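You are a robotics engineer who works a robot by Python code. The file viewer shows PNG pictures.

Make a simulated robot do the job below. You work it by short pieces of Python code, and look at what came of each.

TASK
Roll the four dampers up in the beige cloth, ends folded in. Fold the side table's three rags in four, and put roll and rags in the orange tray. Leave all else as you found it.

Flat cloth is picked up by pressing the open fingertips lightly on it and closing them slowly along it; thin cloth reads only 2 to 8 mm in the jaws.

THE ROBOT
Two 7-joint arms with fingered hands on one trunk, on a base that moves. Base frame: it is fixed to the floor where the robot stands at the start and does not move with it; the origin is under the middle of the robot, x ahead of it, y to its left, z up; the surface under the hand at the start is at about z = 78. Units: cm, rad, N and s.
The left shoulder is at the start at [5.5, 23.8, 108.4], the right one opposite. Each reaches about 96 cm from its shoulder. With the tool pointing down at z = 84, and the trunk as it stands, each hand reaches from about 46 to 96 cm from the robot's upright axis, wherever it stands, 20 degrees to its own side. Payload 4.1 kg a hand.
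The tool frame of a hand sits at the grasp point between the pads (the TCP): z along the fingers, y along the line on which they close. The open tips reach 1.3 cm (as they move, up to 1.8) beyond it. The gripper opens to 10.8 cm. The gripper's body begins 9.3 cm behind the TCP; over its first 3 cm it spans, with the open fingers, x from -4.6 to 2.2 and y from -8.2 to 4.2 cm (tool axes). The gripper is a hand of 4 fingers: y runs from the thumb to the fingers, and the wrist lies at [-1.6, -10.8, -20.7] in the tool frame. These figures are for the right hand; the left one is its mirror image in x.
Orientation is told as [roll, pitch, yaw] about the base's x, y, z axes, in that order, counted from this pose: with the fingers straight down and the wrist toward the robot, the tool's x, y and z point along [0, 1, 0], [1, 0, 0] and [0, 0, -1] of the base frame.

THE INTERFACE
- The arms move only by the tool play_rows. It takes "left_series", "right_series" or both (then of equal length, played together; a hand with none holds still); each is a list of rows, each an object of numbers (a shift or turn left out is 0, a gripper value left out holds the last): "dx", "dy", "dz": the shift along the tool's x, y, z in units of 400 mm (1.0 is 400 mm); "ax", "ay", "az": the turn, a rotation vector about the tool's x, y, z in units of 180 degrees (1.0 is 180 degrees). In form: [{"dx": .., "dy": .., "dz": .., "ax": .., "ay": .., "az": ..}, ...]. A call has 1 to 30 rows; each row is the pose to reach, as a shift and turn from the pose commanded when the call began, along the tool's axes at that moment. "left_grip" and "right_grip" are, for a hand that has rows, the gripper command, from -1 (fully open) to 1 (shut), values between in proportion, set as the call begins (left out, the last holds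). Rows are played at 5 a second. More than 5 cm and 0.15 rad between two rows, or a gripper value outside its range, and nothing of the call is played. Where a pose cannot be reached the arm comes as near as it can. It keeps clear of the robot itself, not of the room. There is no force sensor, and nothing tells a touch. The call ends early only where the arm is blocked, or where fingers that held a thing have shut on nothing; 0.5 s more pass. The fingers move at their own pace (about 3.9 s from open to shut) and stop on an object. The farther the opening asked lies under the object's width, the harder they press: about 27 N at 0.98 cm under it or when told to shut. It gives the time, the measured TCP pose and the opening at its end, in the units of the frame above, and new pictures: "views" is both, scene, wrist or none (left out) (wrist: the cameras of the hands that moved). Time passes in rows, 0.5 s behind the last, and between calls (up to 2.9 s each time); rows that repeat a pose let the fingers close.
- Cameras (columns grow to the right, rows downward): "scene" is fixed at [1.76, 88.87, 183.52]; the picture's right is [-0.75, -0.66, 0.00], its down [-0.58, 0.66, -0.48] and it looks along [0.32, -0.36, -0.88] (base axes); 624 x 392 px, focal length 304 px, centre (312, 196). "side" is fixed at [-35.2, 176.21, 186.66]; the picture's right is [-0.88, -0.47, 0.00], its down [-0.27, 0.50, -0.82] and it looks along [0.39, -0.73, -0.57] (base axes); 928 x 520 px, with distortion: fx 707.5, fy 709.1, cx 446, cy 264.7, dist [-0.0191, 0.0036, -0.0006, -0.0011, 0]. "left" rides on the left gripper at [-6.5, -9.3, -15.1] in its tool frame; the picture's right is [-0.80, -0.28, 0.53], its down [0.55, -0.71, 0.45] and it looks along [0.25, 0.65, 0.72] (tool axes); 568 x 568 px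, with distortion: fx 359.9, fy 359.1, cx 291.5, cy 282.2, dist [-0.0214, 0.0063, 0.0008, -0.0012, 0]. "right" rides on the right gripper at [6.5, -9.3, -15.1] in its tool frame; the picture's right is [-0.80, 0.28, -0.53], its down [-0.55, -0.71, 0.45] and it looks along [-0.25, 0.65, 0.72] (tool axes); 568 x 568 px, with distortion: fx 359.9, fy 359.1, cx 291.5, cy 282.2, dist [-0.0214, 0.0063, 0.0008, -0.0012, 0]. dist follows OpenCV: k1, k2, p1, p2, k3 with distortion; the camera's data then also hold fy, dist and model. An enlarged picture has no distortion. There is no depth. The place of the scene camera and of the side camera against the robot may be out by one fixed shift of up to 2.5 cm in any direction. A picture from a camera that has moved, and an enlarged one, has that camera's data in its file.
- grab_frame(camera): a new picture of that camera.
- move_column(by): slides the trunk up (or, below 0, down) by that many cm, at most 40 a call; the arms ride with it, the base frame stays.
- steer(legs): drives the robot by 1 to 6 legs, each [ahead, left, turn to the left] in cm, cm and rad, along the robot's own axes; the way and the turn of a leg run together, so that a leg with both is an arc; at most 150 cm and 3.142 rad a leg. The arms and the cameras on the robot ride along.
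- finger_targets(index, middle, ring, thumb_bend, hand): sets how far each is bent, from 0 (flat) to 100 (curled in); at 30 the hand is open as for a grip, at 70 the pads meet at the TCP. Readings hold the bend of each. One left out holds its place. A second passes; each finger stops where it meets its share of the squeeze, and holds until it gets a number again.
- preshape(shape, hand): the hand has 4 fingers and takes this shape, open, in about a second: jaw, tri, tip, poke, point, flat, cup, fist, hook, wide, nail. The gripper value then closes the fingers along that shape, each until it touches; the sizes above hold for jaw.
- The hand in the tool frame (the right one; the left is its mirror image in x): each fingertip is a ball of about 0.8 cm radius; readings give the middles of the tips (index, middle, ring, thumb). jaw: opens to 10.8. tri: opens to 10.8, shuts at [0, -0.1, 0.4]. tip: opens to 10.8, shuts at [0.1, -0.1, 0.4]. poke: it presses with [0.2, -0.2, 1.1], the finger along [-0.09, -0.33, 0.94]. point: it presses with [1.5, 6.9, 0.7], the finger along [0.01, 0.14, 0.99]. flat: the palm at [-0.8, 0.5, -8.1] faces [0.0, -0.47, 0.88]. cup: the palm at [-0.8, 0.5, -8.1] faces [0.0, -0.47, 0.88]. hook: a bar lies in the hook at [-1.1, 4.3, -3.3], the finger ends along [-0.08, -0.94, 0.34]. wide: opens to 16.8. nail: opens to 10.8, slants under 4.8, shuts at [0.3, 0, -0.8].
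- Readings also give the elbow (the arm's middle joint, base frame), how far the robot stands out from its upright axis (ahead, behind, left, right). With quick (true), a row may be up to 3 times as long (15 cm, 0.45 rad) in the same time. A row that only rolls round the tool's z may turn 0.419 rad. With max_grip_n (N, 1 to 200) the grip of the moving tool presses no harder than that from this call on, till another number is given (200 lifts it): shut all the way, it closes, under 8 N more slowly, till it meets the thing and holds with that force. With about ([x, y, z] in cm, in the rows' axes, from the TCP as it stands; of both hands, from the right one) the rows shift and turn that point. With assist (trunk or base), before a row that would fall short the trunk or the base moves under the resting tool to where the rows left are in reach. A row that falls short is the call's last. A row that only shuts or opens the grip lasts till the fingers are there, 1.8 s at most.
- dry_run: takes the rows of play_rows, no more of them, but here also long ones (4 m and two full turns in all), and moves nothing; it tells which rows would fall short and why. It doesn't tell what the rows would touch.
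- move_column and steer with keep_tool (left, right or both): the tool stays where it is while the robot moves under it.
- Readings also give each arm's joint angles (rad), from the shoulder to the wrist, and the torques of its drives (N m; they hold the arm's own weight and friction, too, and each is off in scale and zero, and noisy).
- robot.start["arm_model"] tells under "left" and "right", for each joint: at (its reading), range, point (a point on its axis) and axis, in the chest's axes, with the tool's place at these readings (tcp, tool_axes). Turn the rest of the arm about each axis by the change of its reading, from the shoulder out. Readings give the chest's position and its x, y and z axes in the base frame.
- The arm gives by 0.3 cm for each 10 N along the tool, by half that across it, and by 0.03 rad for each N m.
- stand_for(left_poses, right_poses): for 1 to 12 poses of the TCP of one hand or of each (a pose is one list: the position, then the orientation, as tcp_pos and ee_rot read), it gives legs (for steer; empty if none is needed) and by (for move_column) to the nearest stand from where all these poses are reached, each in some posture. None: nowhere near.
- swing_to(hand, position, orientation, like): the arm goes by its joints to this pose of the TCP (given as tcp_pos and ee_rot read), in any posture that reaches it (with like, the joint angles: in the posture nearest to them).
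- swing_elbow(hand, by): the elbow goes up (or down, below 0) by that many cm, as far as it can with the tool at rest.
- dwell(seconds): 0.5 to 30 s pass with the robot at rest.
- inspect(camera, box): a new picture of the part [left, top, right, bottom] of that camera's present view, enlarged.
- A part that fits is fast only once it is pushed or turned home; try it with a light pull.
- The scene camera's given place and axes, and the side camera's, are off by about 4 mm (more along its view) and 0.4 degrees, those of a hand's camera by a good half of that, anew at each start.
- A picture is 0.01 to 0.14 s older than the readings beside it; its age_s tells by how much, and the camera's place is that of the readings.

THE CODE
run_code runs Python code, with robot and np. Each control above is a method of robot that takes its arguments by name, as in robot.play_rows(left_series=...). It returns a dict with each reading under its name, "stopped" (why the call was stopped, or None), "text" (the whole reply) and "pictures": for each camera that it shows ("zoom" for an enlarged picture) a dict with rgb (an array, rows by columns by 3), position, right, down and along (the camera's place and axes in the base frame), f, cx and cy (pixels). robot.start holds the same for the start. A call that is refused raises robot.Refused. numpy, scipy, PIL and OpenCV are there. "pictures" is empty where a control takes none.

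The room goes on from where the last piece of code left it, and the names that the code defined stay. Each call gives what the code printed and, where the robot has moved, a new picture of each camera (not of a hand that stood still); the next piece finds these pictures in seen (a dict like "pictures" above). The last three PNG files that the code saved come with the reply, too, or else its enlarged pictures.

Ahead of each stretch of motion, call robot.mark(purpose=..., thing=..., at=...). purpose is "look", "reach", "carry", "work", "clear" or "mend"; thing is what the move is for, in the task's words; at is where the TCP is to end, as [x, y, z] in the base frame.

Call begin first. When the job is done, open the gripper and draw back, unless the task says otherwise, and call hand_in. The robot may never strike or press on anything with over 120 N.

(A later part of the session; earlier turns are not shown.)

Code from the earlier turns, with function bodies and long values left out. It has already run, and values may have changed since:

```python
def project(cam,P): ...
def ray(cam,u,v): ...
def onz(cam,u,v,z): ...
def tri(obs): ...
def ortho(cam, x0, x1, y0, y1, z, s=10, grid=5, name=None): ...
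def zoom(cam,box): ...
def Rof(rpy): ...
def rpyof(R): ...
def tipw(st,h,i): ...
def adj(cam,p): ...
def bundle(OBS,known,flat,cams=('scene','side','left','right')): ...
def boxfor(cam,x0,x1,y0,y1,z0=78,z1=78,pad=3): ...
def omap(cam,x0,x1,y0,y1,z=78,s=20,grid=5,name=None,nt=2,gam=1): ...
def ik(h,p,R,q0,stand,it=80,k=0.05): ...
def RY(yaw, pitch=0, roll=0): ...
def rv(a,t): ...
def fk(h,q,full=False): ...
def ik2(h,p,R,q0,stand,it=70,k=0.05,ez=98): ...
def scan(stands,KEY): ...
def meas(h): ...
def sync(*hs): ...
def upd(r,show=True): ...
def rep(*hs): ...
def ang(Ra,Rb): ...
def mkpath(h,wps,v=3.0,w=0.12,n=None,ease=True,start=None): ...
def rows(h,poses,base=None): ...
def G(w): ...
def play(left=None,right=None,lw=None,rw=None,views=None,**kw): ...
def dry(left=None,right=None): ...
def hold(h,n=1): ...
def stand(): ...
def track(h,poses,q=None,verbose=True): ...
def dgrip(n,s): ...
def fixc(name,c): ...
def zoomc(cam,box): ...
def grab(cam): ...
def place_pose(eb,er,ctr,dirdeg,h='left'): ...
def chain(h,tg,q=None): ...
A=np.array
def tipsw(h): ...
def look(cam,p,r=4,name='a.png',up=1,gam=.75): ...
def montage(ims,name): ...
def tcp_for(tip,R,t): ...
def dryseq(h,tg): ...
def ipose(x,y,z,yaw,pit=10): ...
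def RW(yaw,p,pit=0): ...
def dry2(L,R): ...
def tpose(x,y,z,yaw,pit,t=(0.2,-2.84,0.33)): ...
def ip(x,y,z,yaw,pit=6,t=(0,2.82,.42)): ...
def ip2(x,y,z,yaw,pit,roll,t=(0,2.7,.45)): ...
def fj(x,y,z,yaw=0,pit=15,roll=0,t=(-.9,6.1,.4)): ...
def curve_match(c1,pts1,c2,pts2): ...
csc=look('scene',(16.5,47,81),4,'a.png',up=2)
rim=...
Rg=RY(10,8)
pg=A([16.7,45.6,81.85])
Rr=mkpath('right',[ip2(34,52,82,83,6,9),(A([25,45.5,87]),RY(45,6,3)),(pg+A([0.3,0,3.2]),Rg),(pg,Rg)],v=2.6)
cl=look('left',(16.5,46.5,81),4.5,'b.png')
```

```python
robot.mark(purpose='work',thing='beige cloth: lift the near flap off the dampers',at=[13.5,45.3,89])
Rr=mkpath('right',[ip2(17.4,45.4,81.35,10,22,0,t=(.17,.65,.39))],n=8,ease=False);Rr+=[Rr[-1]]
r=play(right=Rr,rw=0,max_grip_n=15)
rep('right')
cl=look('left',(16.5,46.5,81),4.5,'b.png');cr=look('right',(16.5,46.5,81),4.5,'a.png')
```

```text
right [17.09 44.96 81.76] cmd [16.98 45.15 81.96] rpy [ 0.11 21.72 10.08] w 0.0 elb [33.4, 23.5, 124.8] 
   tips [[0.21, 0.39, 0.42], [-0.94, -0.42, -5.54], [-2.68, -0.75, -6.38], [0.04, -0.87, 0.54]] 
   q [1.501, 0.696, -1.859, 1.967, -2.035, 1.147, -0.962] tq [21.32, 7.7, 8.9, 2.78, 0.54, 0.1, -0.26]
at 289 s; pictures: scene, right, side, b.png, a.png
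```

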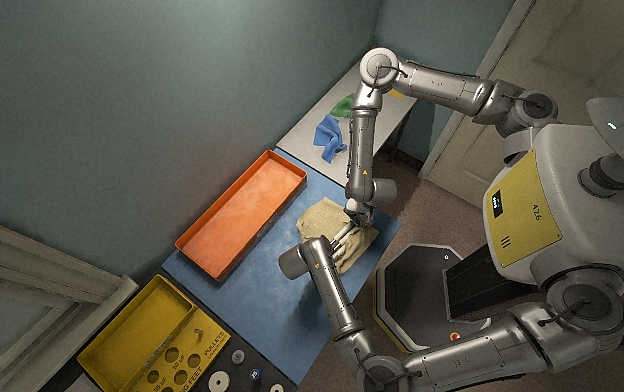

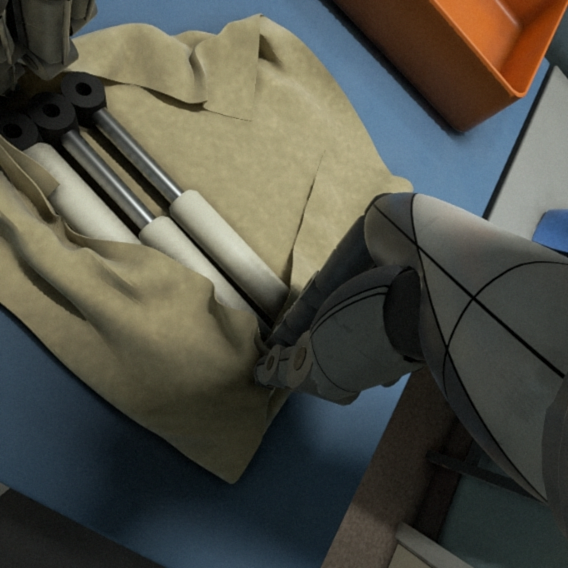

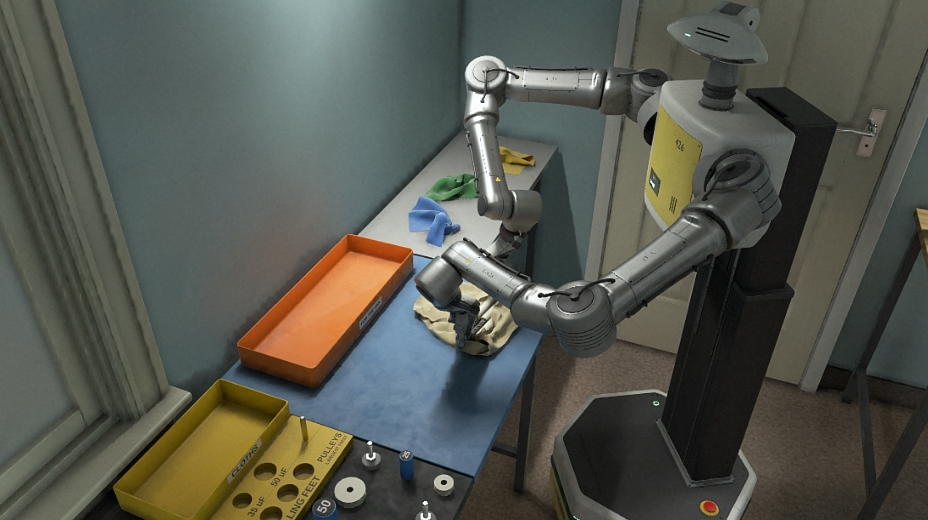

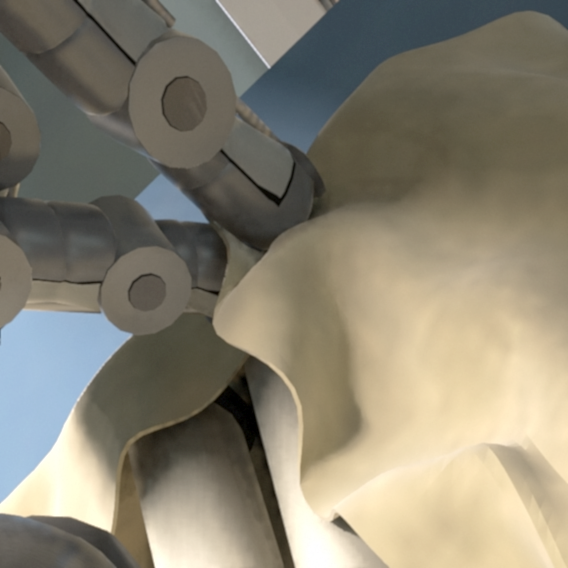

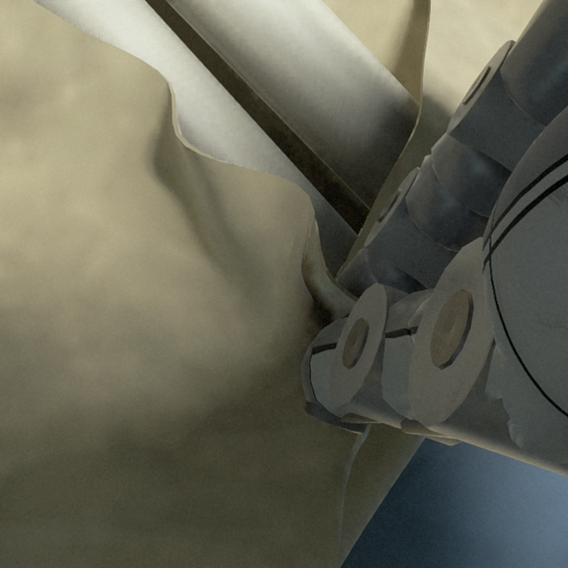

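```python
Rr=mkpath('right',[(A([16.3,45.1,84]),RY(12,18)),(A([14.5,45.0,87.5]),RY(15,10))],v=1.2)
r=play(right=Rr,max_grip_n=20)
rep('right')
cl=look('left',(15,54,82),9,'b.png');cr=look('right',(16,55,81),9,'a.png');cs=look('side',(16,57,80),7,'c.png')
```

```text
right [14.57 44.81 87.35] cmd [14.5 45.  87.5] rpy [ 0.29  9.91 14.9 ] w 0.0 elb [31.7, 27.6, 128.5] 
   tips [[0.21, 0.44, 0.45], [-0.88, -0.13, -6.26], [-2.73, -0.47, -7.07], [0.07, -0.79, 0.34]] 
   q [1.621, 0.614, -1.829, 2.178, -2.142, 1.388, -0.745] tq [19.86, 6.66, 8.49, 2.45, 0.42, 0.37, -0.22]
at 292 s; pictures: scene, right, side, b.png, a.png, c.png
```

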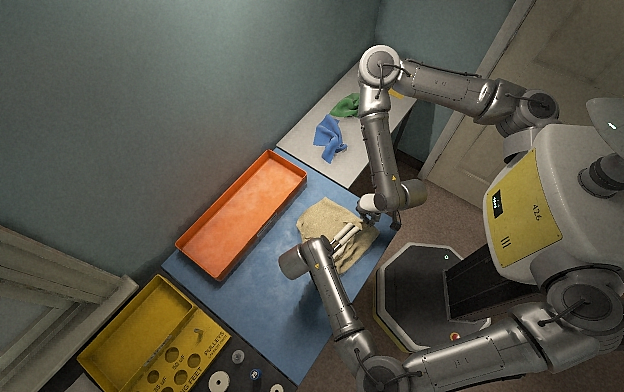

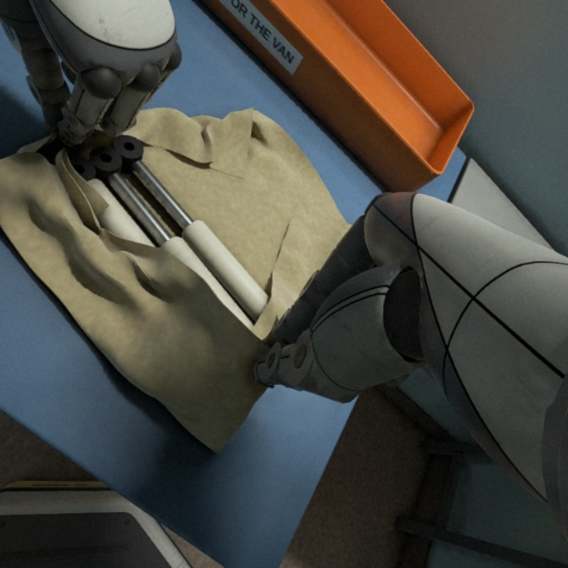

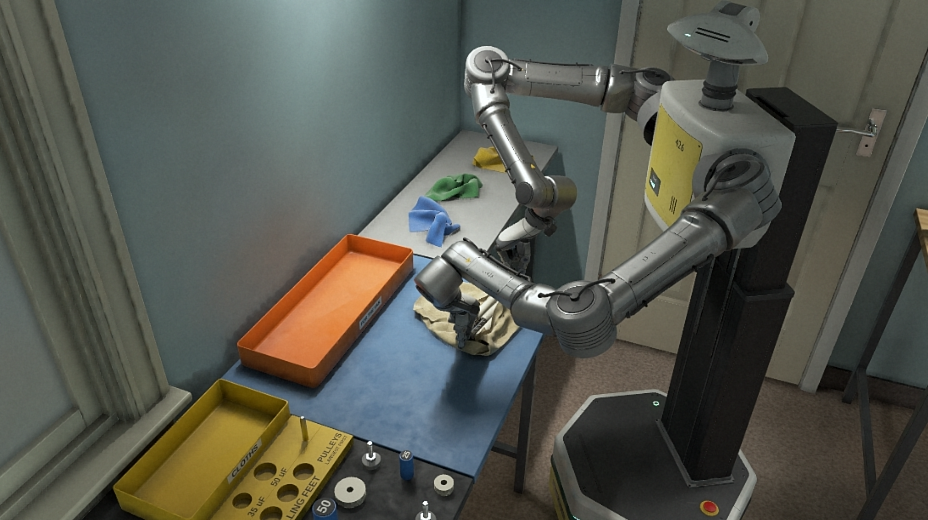

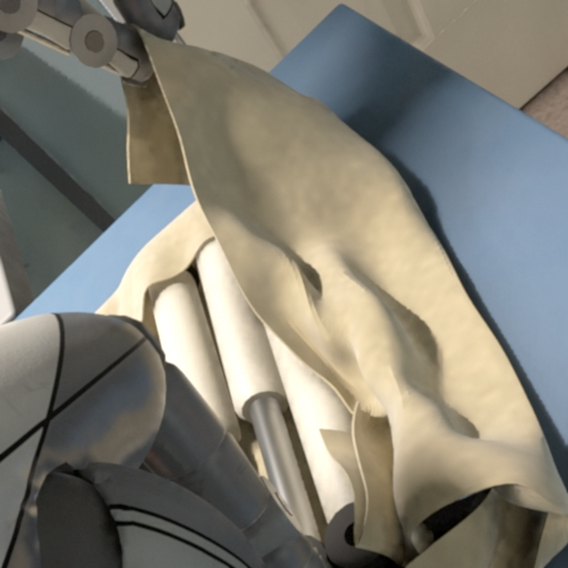

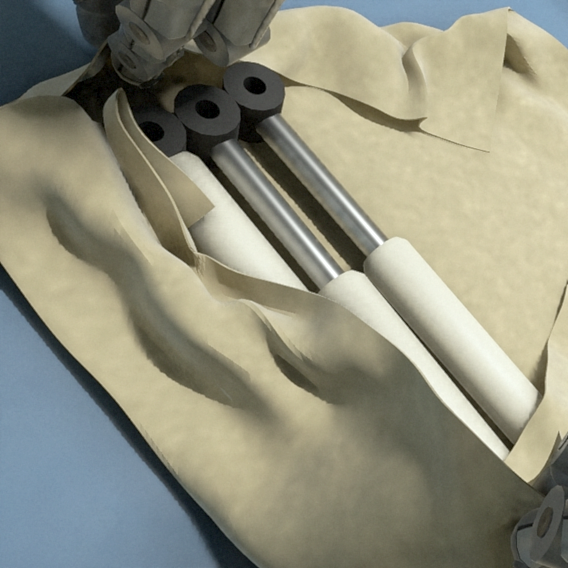

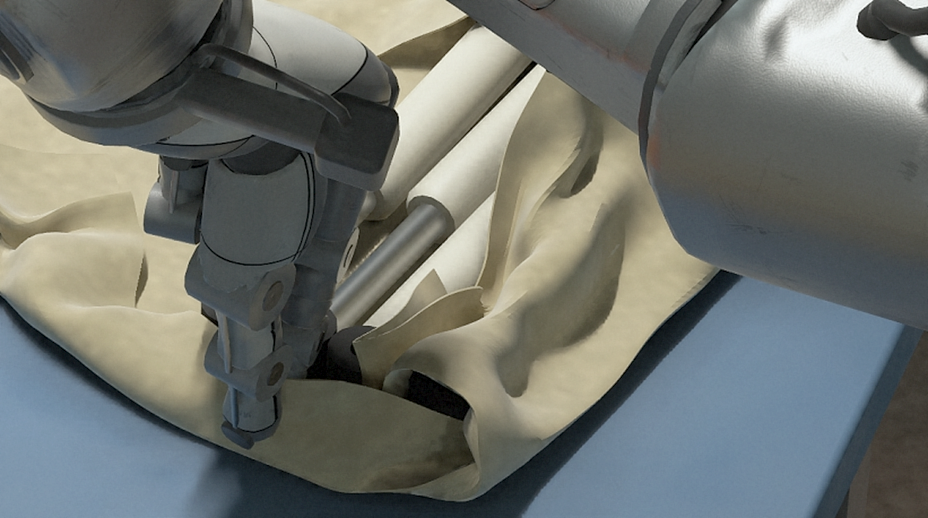

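```python
Rr=mkpath('right',[(A([14.2,44.8,90.0]),RY(15,8))],v=.7)
r=play(right=Rr,max_grip_n=20)
rep('right')
cl=look('left',(15,54,82),10,'b.png');cr=look('right',(16,55,81),9,'a.png');cs=look('side',(16,57,80),7,'c.png')
```

```text
right [14.28 44.61 89.85] cmd [14.2 44.8 90. ] rpy [ 0.    8.19 14.78] w 0.0 elb [31.4, 27.8, 130.4] 
   tips [[0.21, 0.44, 0.45], [-0.88, -0.13, -6.26], [-2.73, -0.47, -7.07], [0.07, -0.79, 0.34]] 
   q [1.669, 0.62, -1.803, 2.222, -2.105, 1.433, -0.726] tq [19.53, 6.58, 8.46, 2.05, 0.48, 0.33, -0.29]
at 294 s; pictures: scene, right, side, b.png, a.png, c.png
```

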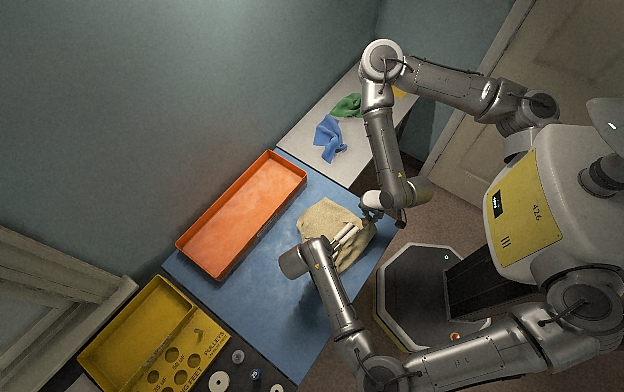

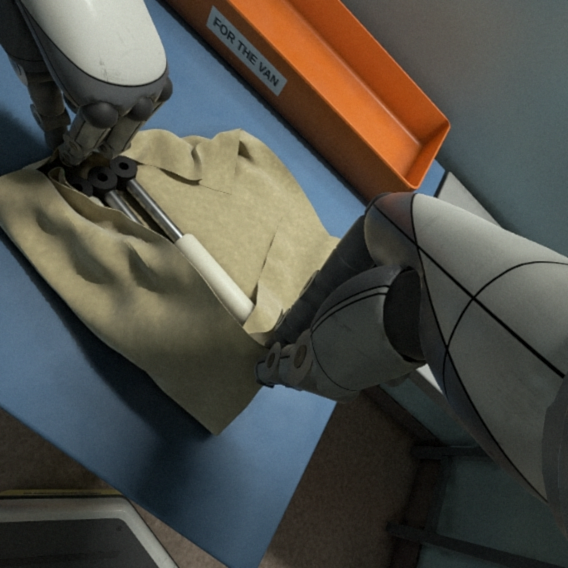

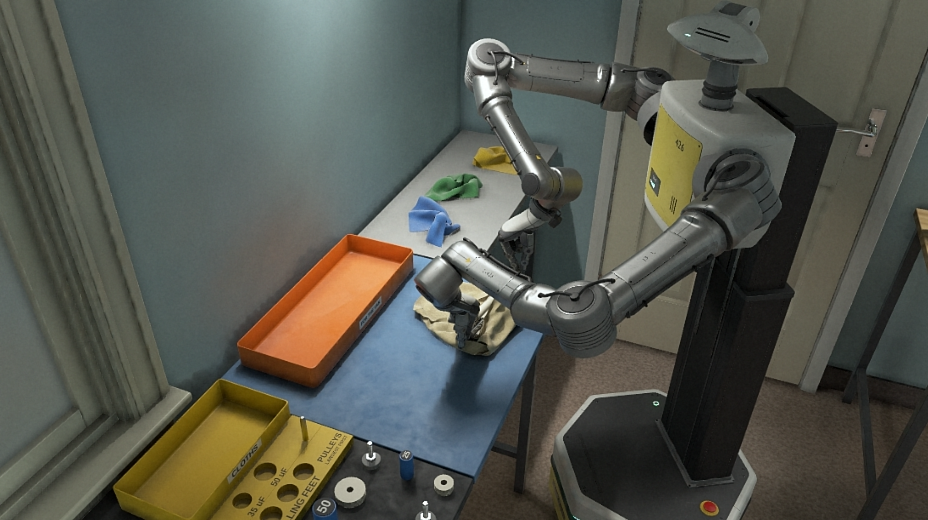

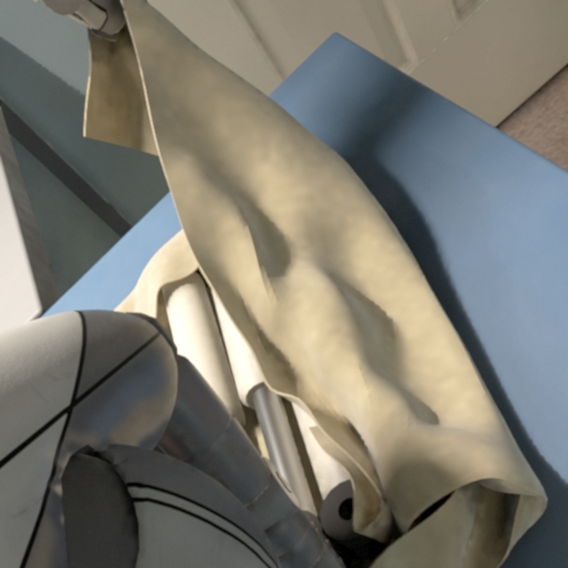

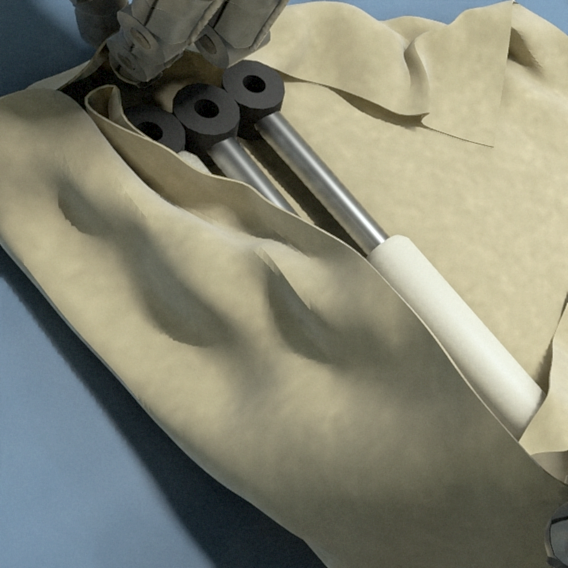

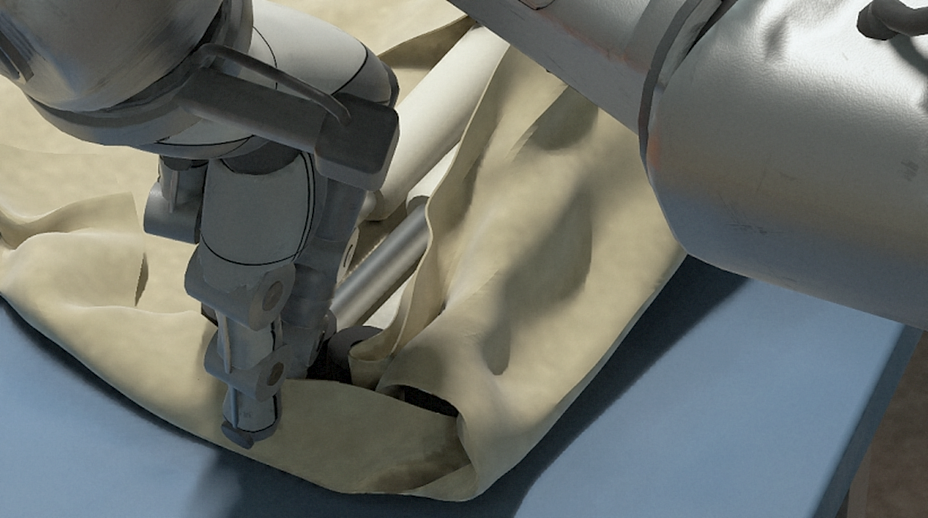

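```python
T=(-.16,.42,.48)
robot.mark(purpose='work',thing='beige cloth: fold the left end in over the dampers',at=list(ip(18.9,58.9,81.0,-90,25,t=T)[0]))
L=mkpath('left',[ip(18.6,64.4,82.3,-90,8,t=T),ip(18.8,61.8,82.7,-90,18,t=T),ip(18.9,58.9,81.1,-90,25,t=T)],v=.9)
r=play(L,max_grip_n=15)
rep('left')
cl=look('left',(17,61,81),7,'b.png');cr=look('right',(18,59,81),8,'a.png');cs=look('side',(18,61,80),6,'c.png')
```

```text
left [19.12 59.01 81.7 ] cmd [19.06 59.08 81.71] rpy [  0.    24.58 -89.78] w 0.0 elb [-7.3, 79.0, 112.8] 
   tips [[-0.16, 0.42, 0.48], [0.9, -0.21, -6.46], [2.68, -0.41, -7.07], [-0.1, -0.88, 0.54]] 
   q [1.194, 0.532, -1.426, 1.789, 1.379, -1.232, -0.714] tq [20.88, 4.01, 7.4, 2.3, -0.98, 0.47, -0.04]
at 297 s; pictures: scene, left, side, b.png, a.png, c.png
```

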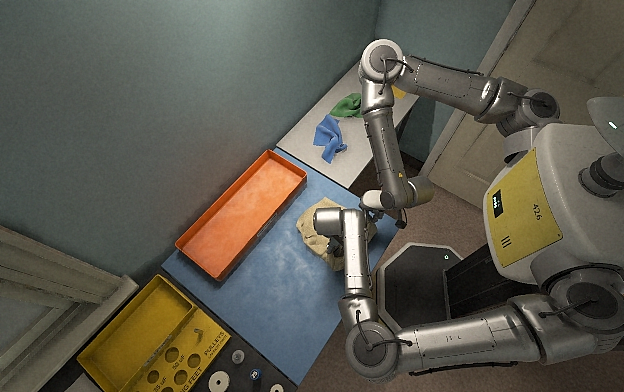

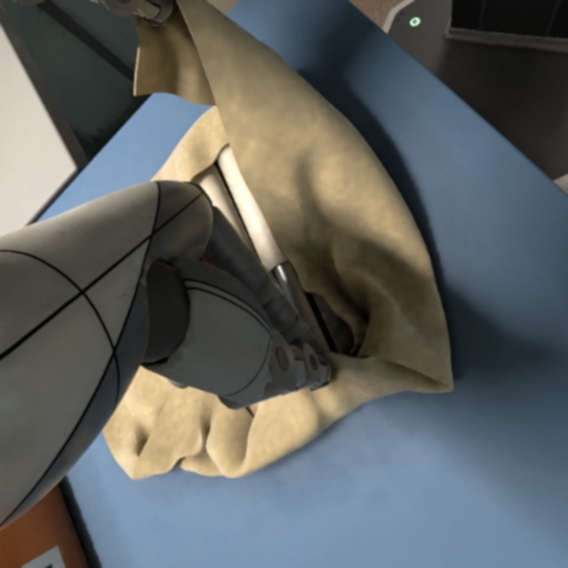

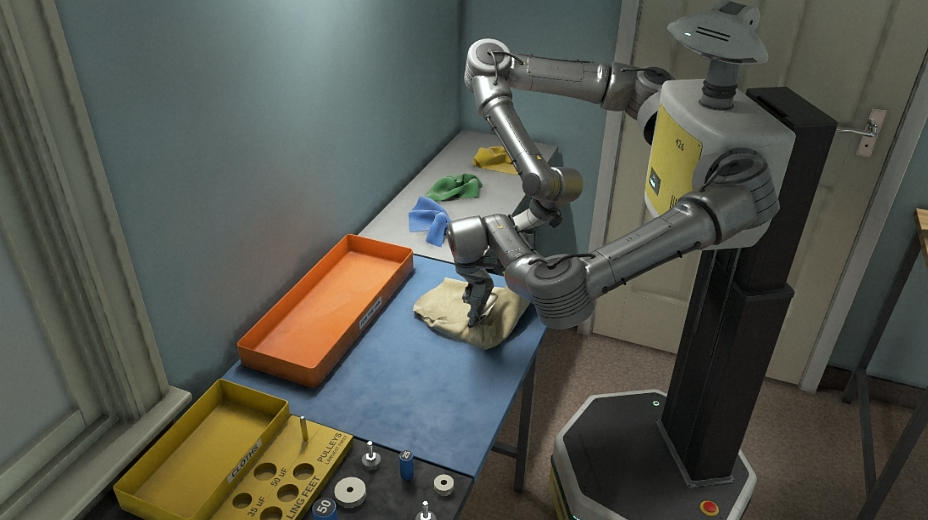

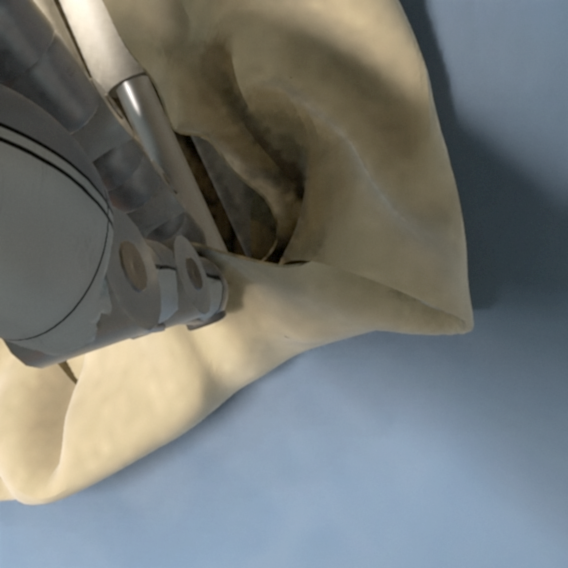

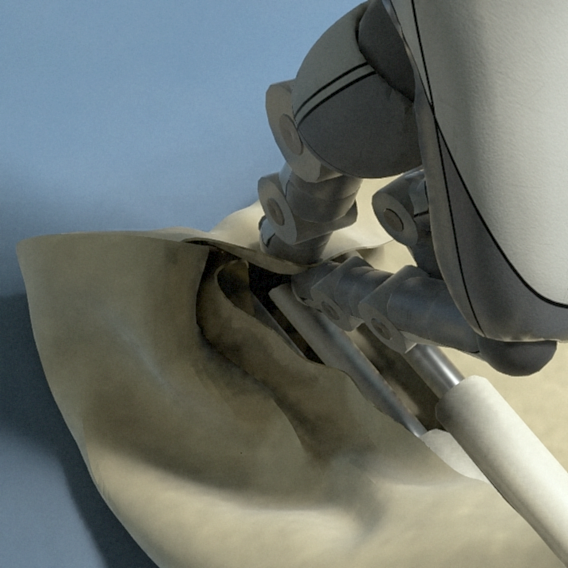

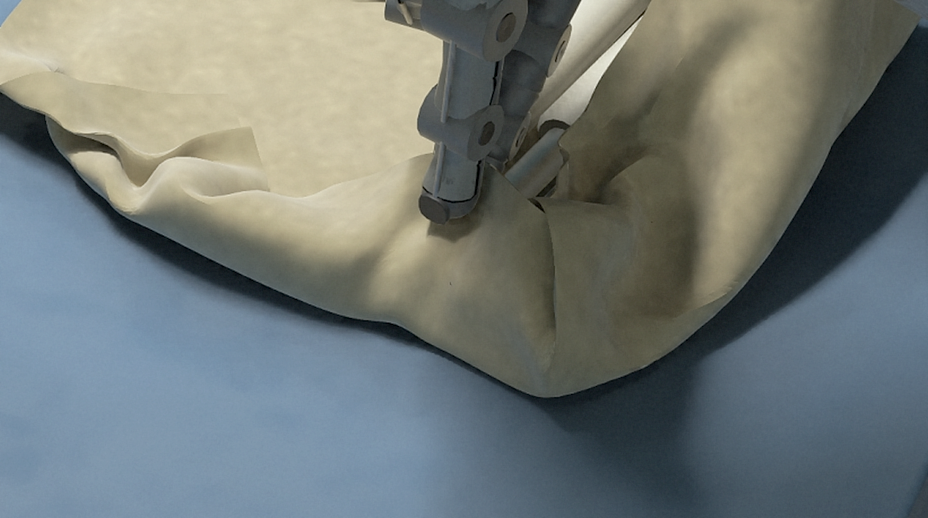

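```python
robot.mark(purpose='clear',thing='beige cloth: let go of the left end fold',at=[19,62,87])
L=mkpath('left',[ip(19.5,56.9,81.1,-90,22,t=(0,2.0,.45))],n=6,ease=False)
L+=mkpath('left',[ip(19.8,56.6,83.5,-88,18,t=(0,2.0,.45)),(A([20,61,87]),RY(-55,10)),(A([19,62,87.5]),RY(-25,5))],v=2,start=L[-1])
r=play(L,lw=2.8,max_grip_n=20)
rep('left')
cl=look('left',(16,58,81),6,'b.png');cr=look('right',(17,59,81),6,'a.png');cs=look('side',(17,60,80),6,'c.png')
```

```text
left [18.99 61.97 87.49] cmd [19.  62.  87.5] rpy [ -0.29   5.21 -25.1 ] w 2.88 elb [-18.5, 83.9, 109.1] 
   tips [[-0.1, 2.22, 0.41], [0.86, -0.42, -5.09], [2.72, -0.67, -5.93], [0.12, -2.36, 0.32]] 
   q [0.946, 0.77, -1.183, 2.053, 0.939, -1.056, 0.408] tq [20.21, 5.64, 7.5, 3.9, -1.48, 0.75, -0.03]
at 301 s; pictures: scene, left, side, b.png, a.png, c.png
```

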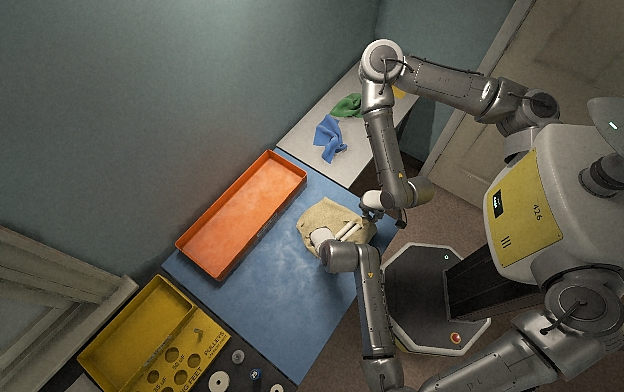

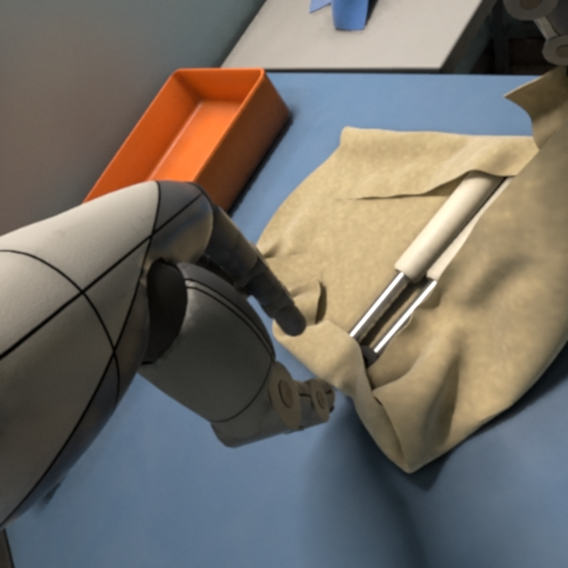

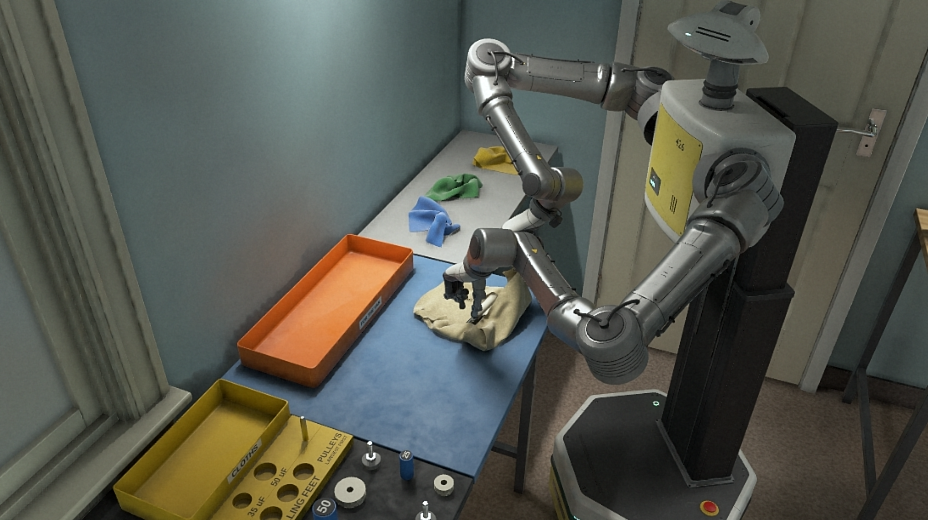

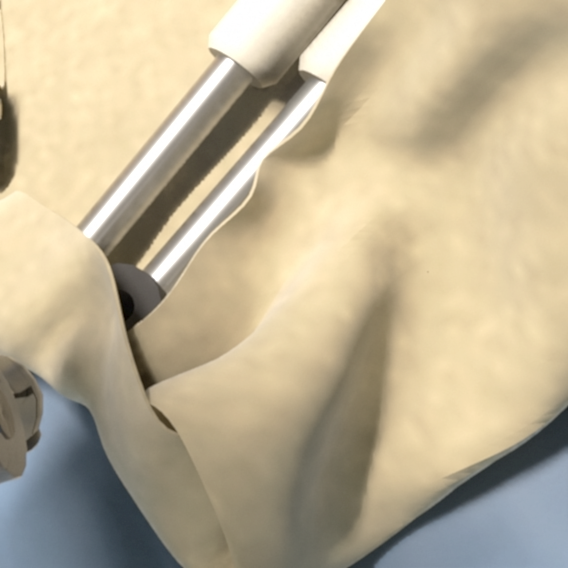

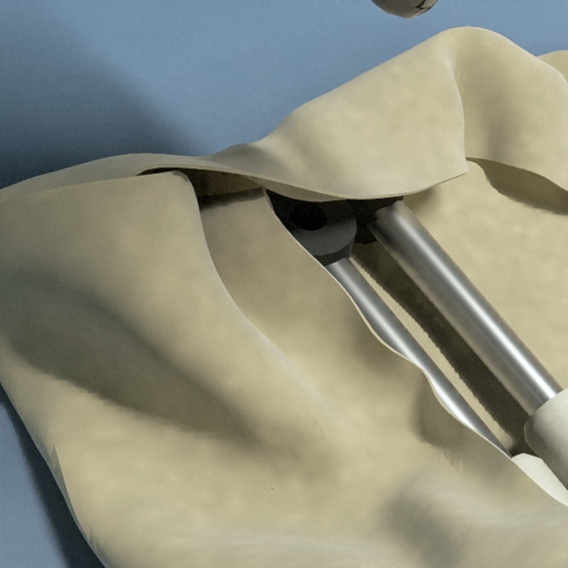

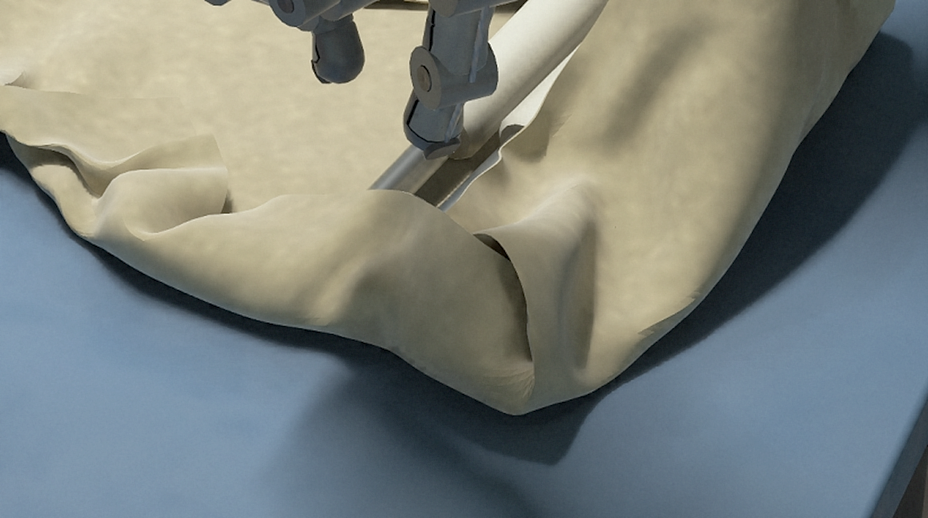

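```python
redge=[(265,190),(280,220),(310,252),(345,290),(365,325),(395,352),(420,366),(432,395),(465,425),(510,458),(560,505)]
curve_match(cl,[(135,327),(165,298),(190,262),(215,230),(250,197),(258,170),(290,140),(315,112),(328,82)],cr,redge)
print('strip edge')
curve_match(cl,[(80,230),(105,260),(120,305),(132,350),(150,400)],cr,[(467,172),(420,190),(370,198),(310,198),(260,180),(200,166),(150,170)])
print('ridge',tri([(cl,148,390),(cr,185,175)]))
```

```text
[18.06 60.65 81.14] [0. 0.]
[16.99 59.71 83.4 ] [0. 0.]
[17.85 58.74 81.24] [0. 0.]
[18.73 57.65 78.86] [0. 0.]
[17.51 56.82 81.46] [0. 0.]
[17.85 56.15 81.1 ] [0. 0.]
[16.91 55.59 83.06] [0. 0.]
[17.25 54.57 81.92] [0. 0.]
[17.54 53.75 81.57] [0.01 0.01]
strip edge
[20.61 59.61 81.03] [0. 0.]
[19.49 59.82 81.39] [0.02 0.02]
[18.47 60.44 81.55] [0. 0.]
[17.29 61.01 82.44] [0.01 0.01]
[16.35 61.57 82.56] [0. 0.]
ridge (array([16.59, 61.46, 82.3 ]), array([0., 0.]))
at 301 s; pictures: none, as the robot has not moved
```

```python
T2=(-.1,2.22,.41)
robot.mark(purpose='reach',thing='beige cloth: left corner of the near flap',at=list(ip(18.0,58.2,80.65,-33,25,t=T2)[0]))
L=mkpath('left',[ip(21,57.6,83.5,-33,22,t=T2),ip(20.3,57.4,80.7,-33,25,t=T2)],v=1.5)
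L+=mkpath('left',[ip(17.9,58.2,80.68,-33,25,t=T2)],v=.7,start=L[-1])
Rr=mkpath('right',[(A([14.4,44.8,89.9]),RY(28,8))],n=8)
r=play(L,Rr,max_grip_n=20)
rep('left');print(tipsw('left'))
cl=look('left',(17,58,81),4,'b.png');cr=look('right',(17,58,81),5,'a.png');cs=look('side',(17,60,80),5,'c.png')
```

```text
left [16.44 59.24 81.97] cmd [16.41 59.29 81.99] rpy [ -0.11  24.98 -33.  ] w 2.88 elb [-11.7, 80.7, 109.4] 
   tips [[-0.1, 2.22, 0.41], [0.86, -0.42, -5.09], [2.72, -0.67, -5.93], [0.12, -2.36, 0.32]] 
   q [1.059, 0.606, -1.349, 1.922, 1.07, -1.279, 0.337] tq [21.18, 3.61, 7.82, 2.93, -1.18, 0.24, -0.09]
[array([17.93, 58.15, 80.66]), array([14.6 , 60.58, 82.68])]
at 304 s; pictures: scene, right, left, side, b.png, a.png, c.png
```

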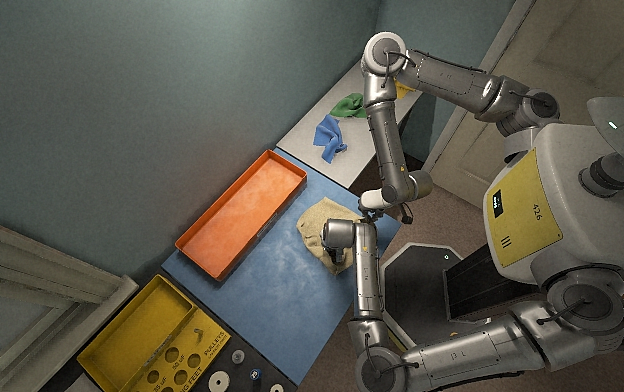

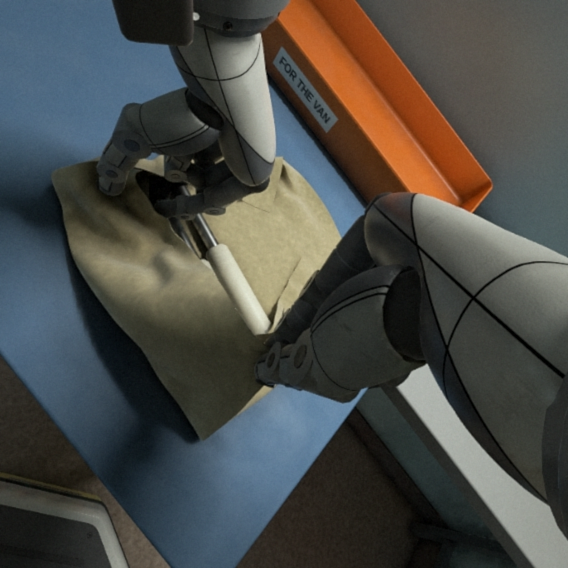

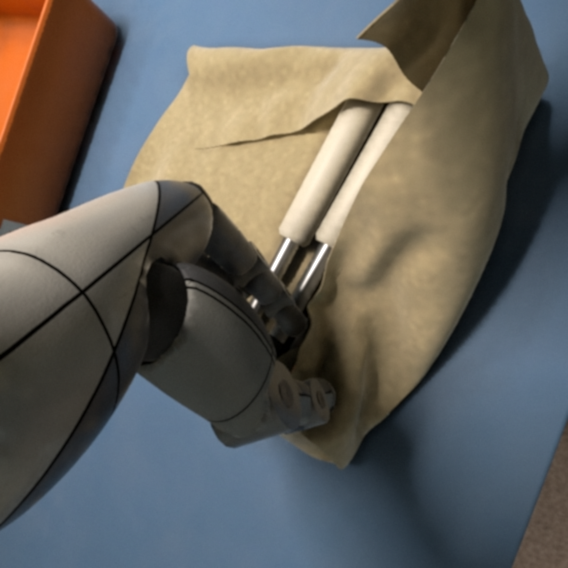

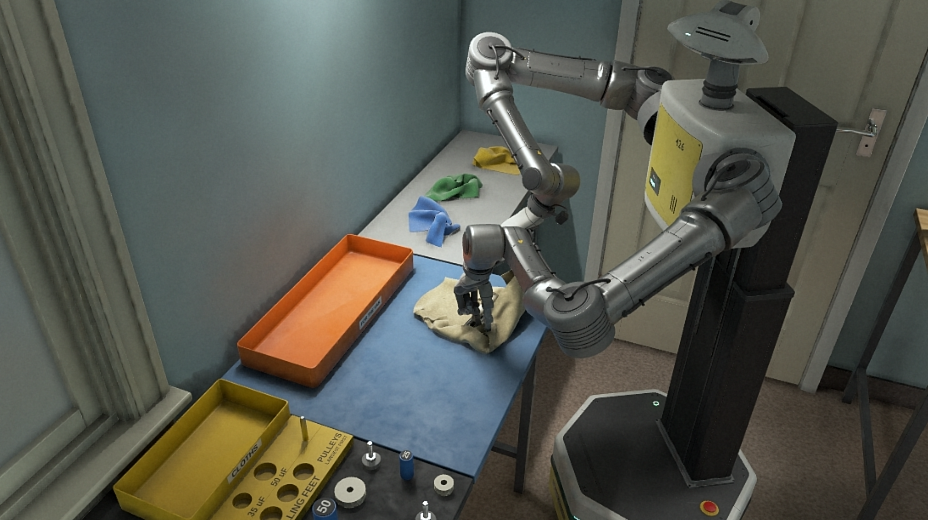

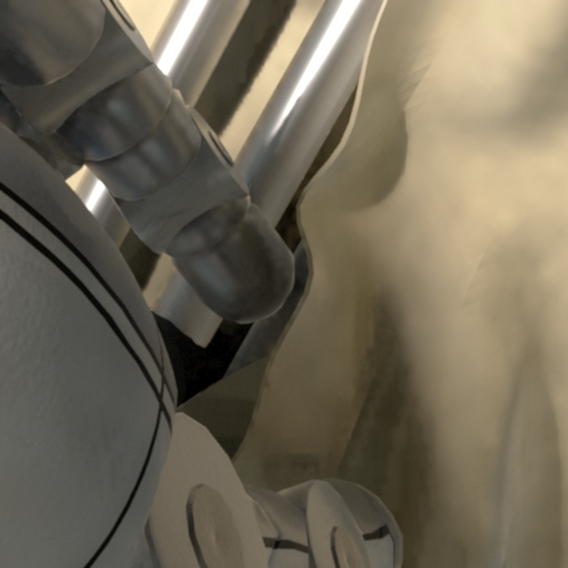

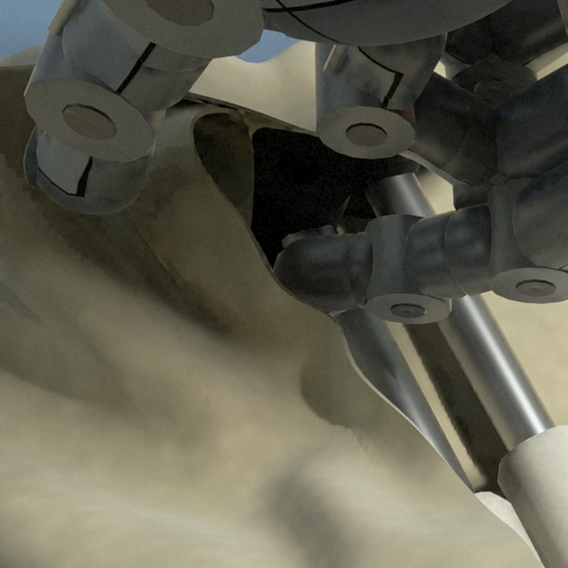

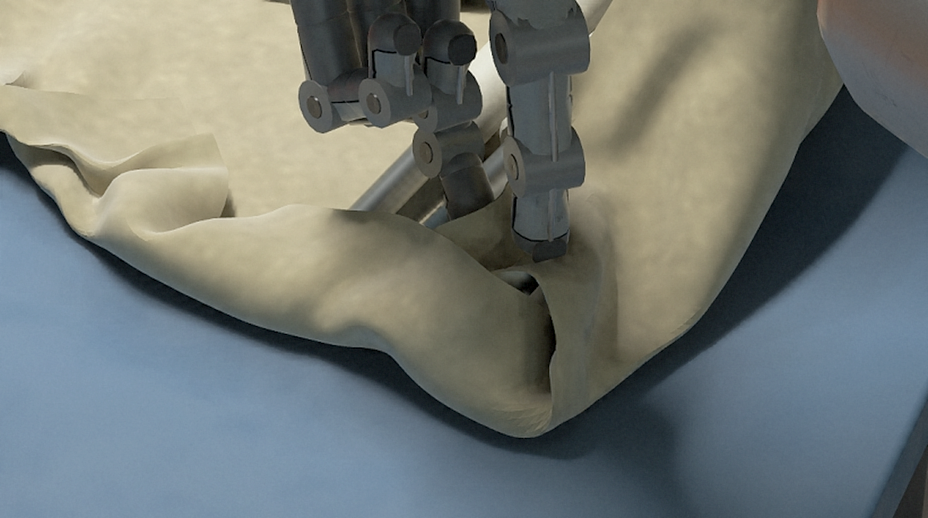

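```python
L=mkpath('left',[ip(17.8,58.4,80.85,-33,18,t=T)],n=7,ease=False);L+=[L[-1]]
r=play(L,lw=0,max_grip_n=15)
rep('left');print(tipsw('left'))
cl=look('left',(17,58,81),3,'b.png');cr=look('right',(17,58,81),3.5,'a.png');cs=look('side',(17,60,80),4,'c.png')
```

```text
left [17.69 58.64 81.39] cmd [17.68 58.67 81.44] rpy [  0.    18.22 -33.  ] w 0.0 elb [-13.1, 81.1, 108.4] 
   tips [[-0.22, 0.45, 0.34], [0.83, -0.37, -5.35], [2.66, -0.72, -6.07], [-0.12, -0.81, 0.35]] 
   q [1.019, 0.625, -1.34, 1.932, 1.004, -1.166, 0.328] tq [20.15, 4.59, 7.2, 3.35, -1.52, 0.42, -0.05]
[array([17.84, 58.28, 80.93]), array([16.89, 59.02, 81.31])]
at 306 s; pictures: scene, left, side, b.png, a.png, c.png
```

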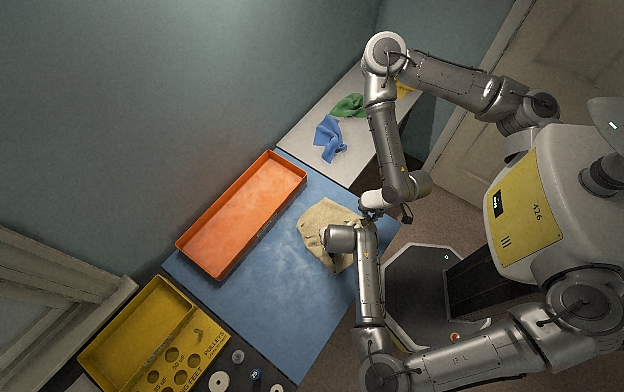

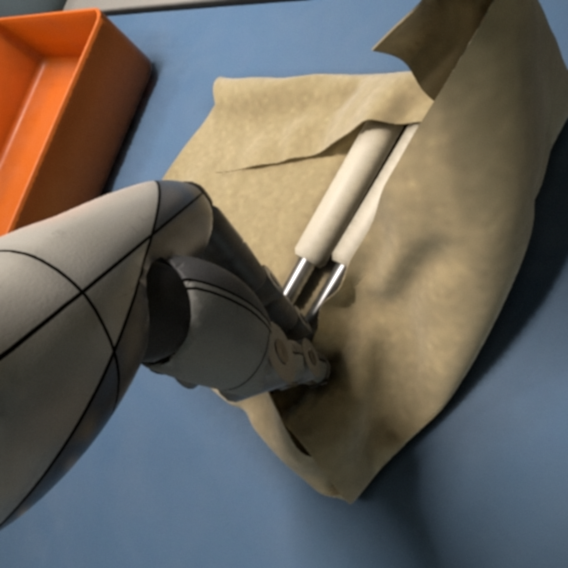

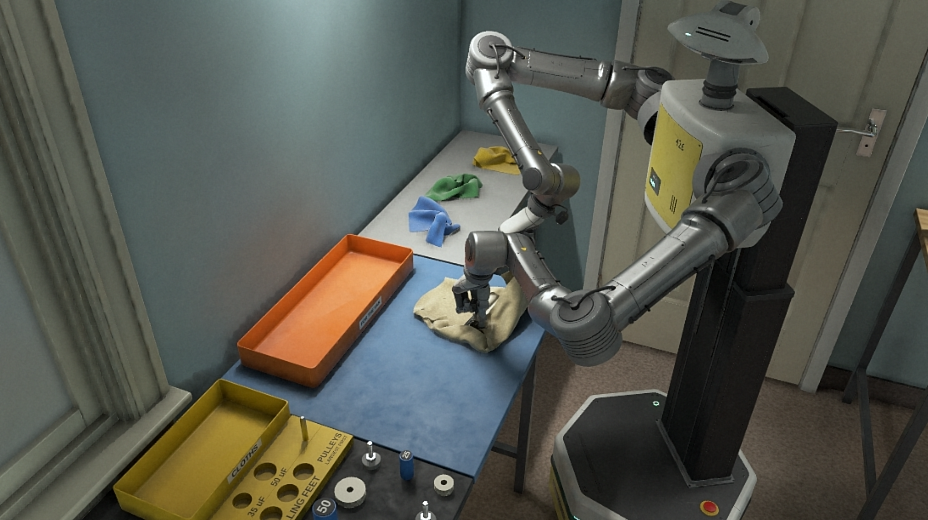

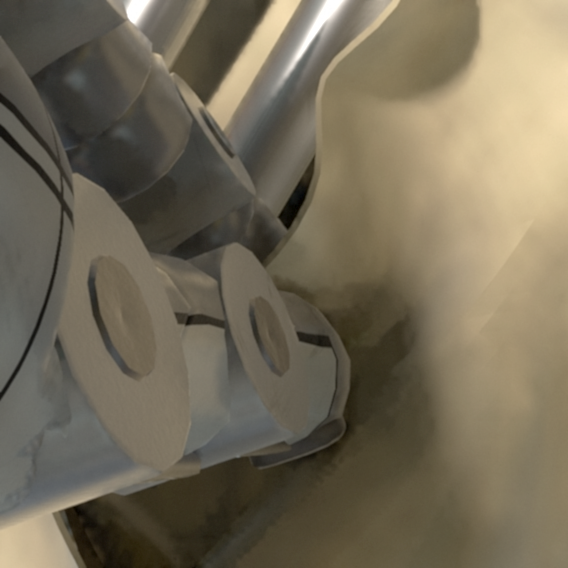

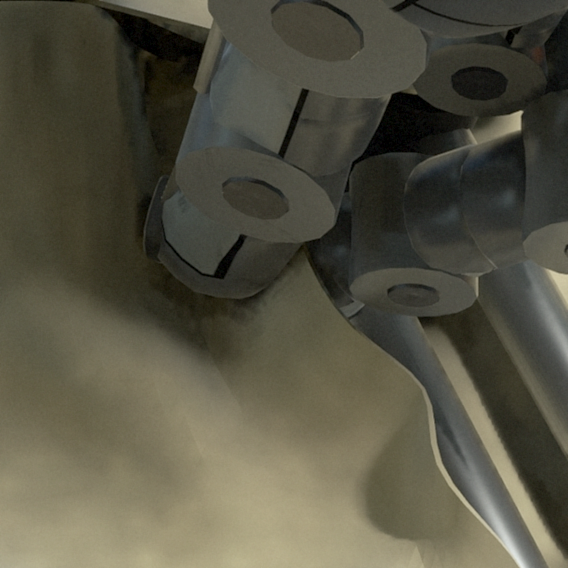

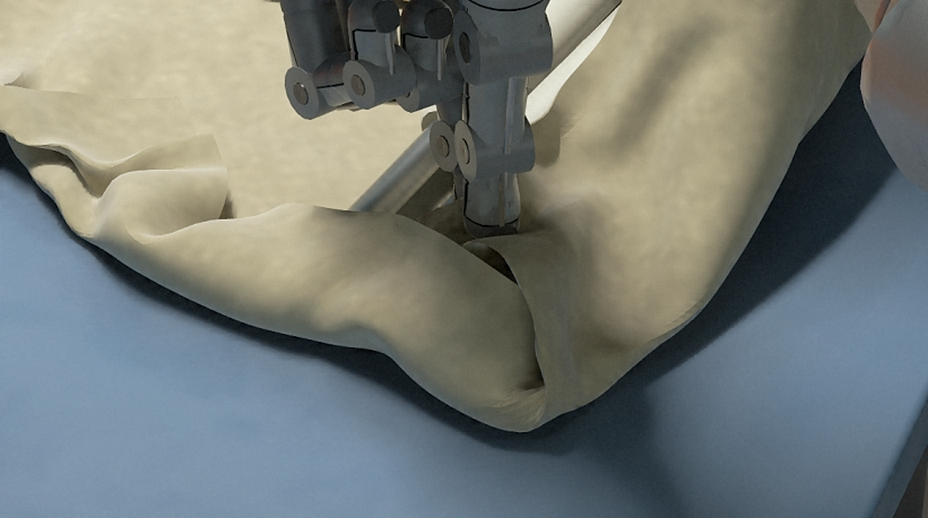

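```python
robot.mark(purpose='work',thing='beige cloth: lay the near flap over all four dampers',at=[24.5,59,81.5])
L=mkpath('left',[(A([17.2,57.6,83.3]),RY(-33,16)),(A([16.6,57.8,86.8]),RY(-30,14))],n=8)
Rr=mkpath('right',[(A([16.8,44.4,87.6]),RY(28,12))],n=8)
r=play(L,Rr,max_grip_n=20)
rep('left');rep('right')
cl=look('left',(17,54,83),10,'b.png');cr=look('right',(17,57,82),8,'a.png');cs=look('side',(17,58,81),7,'c.png')
```

```text
left [16.64 57.74 86.76] cmd [16.6 57.8 86.8] rpy [ -0.29  13.92 -30.02] w 0.0 elb [-14.8, 82.7, 110.0] 
   tips [[-0.16, 0.31, 0.41], [0.93, -0.17, -6.27], [2.75, -0.47, -7.19], [-0.09, -0.71, 0.46]] 
   q [1.025, 0.695, -1.267, 2.087, 0.993, -1.199, 0.443] tq [19.93, 4.0, 7.53, 3.33, -1.48, 0.71, -0.03]
right [16.88 44.2  87.4 ] cmd [16.8 44.4 87.6] rpy [-0.11 11.57 27.67] w 0.0 elb [32.7, 24.3, 130.8] 
   tips [[0.21, 0.44, 0.45], [-0.88, -0.13, -6.26], [-2.73, -0.47, -7.07], [0.07, -0.79, 0.34]] 
   q [1.656, 0.714, -1.892, 2.178, -2.189, 1.203, -1.005] tq [19.99, 6.3, 8.42, 2.03, 0.31, 0.12, -0.31]
at 309 s; pictures: scene, right, left, side, b.png, a.png, c.png
```

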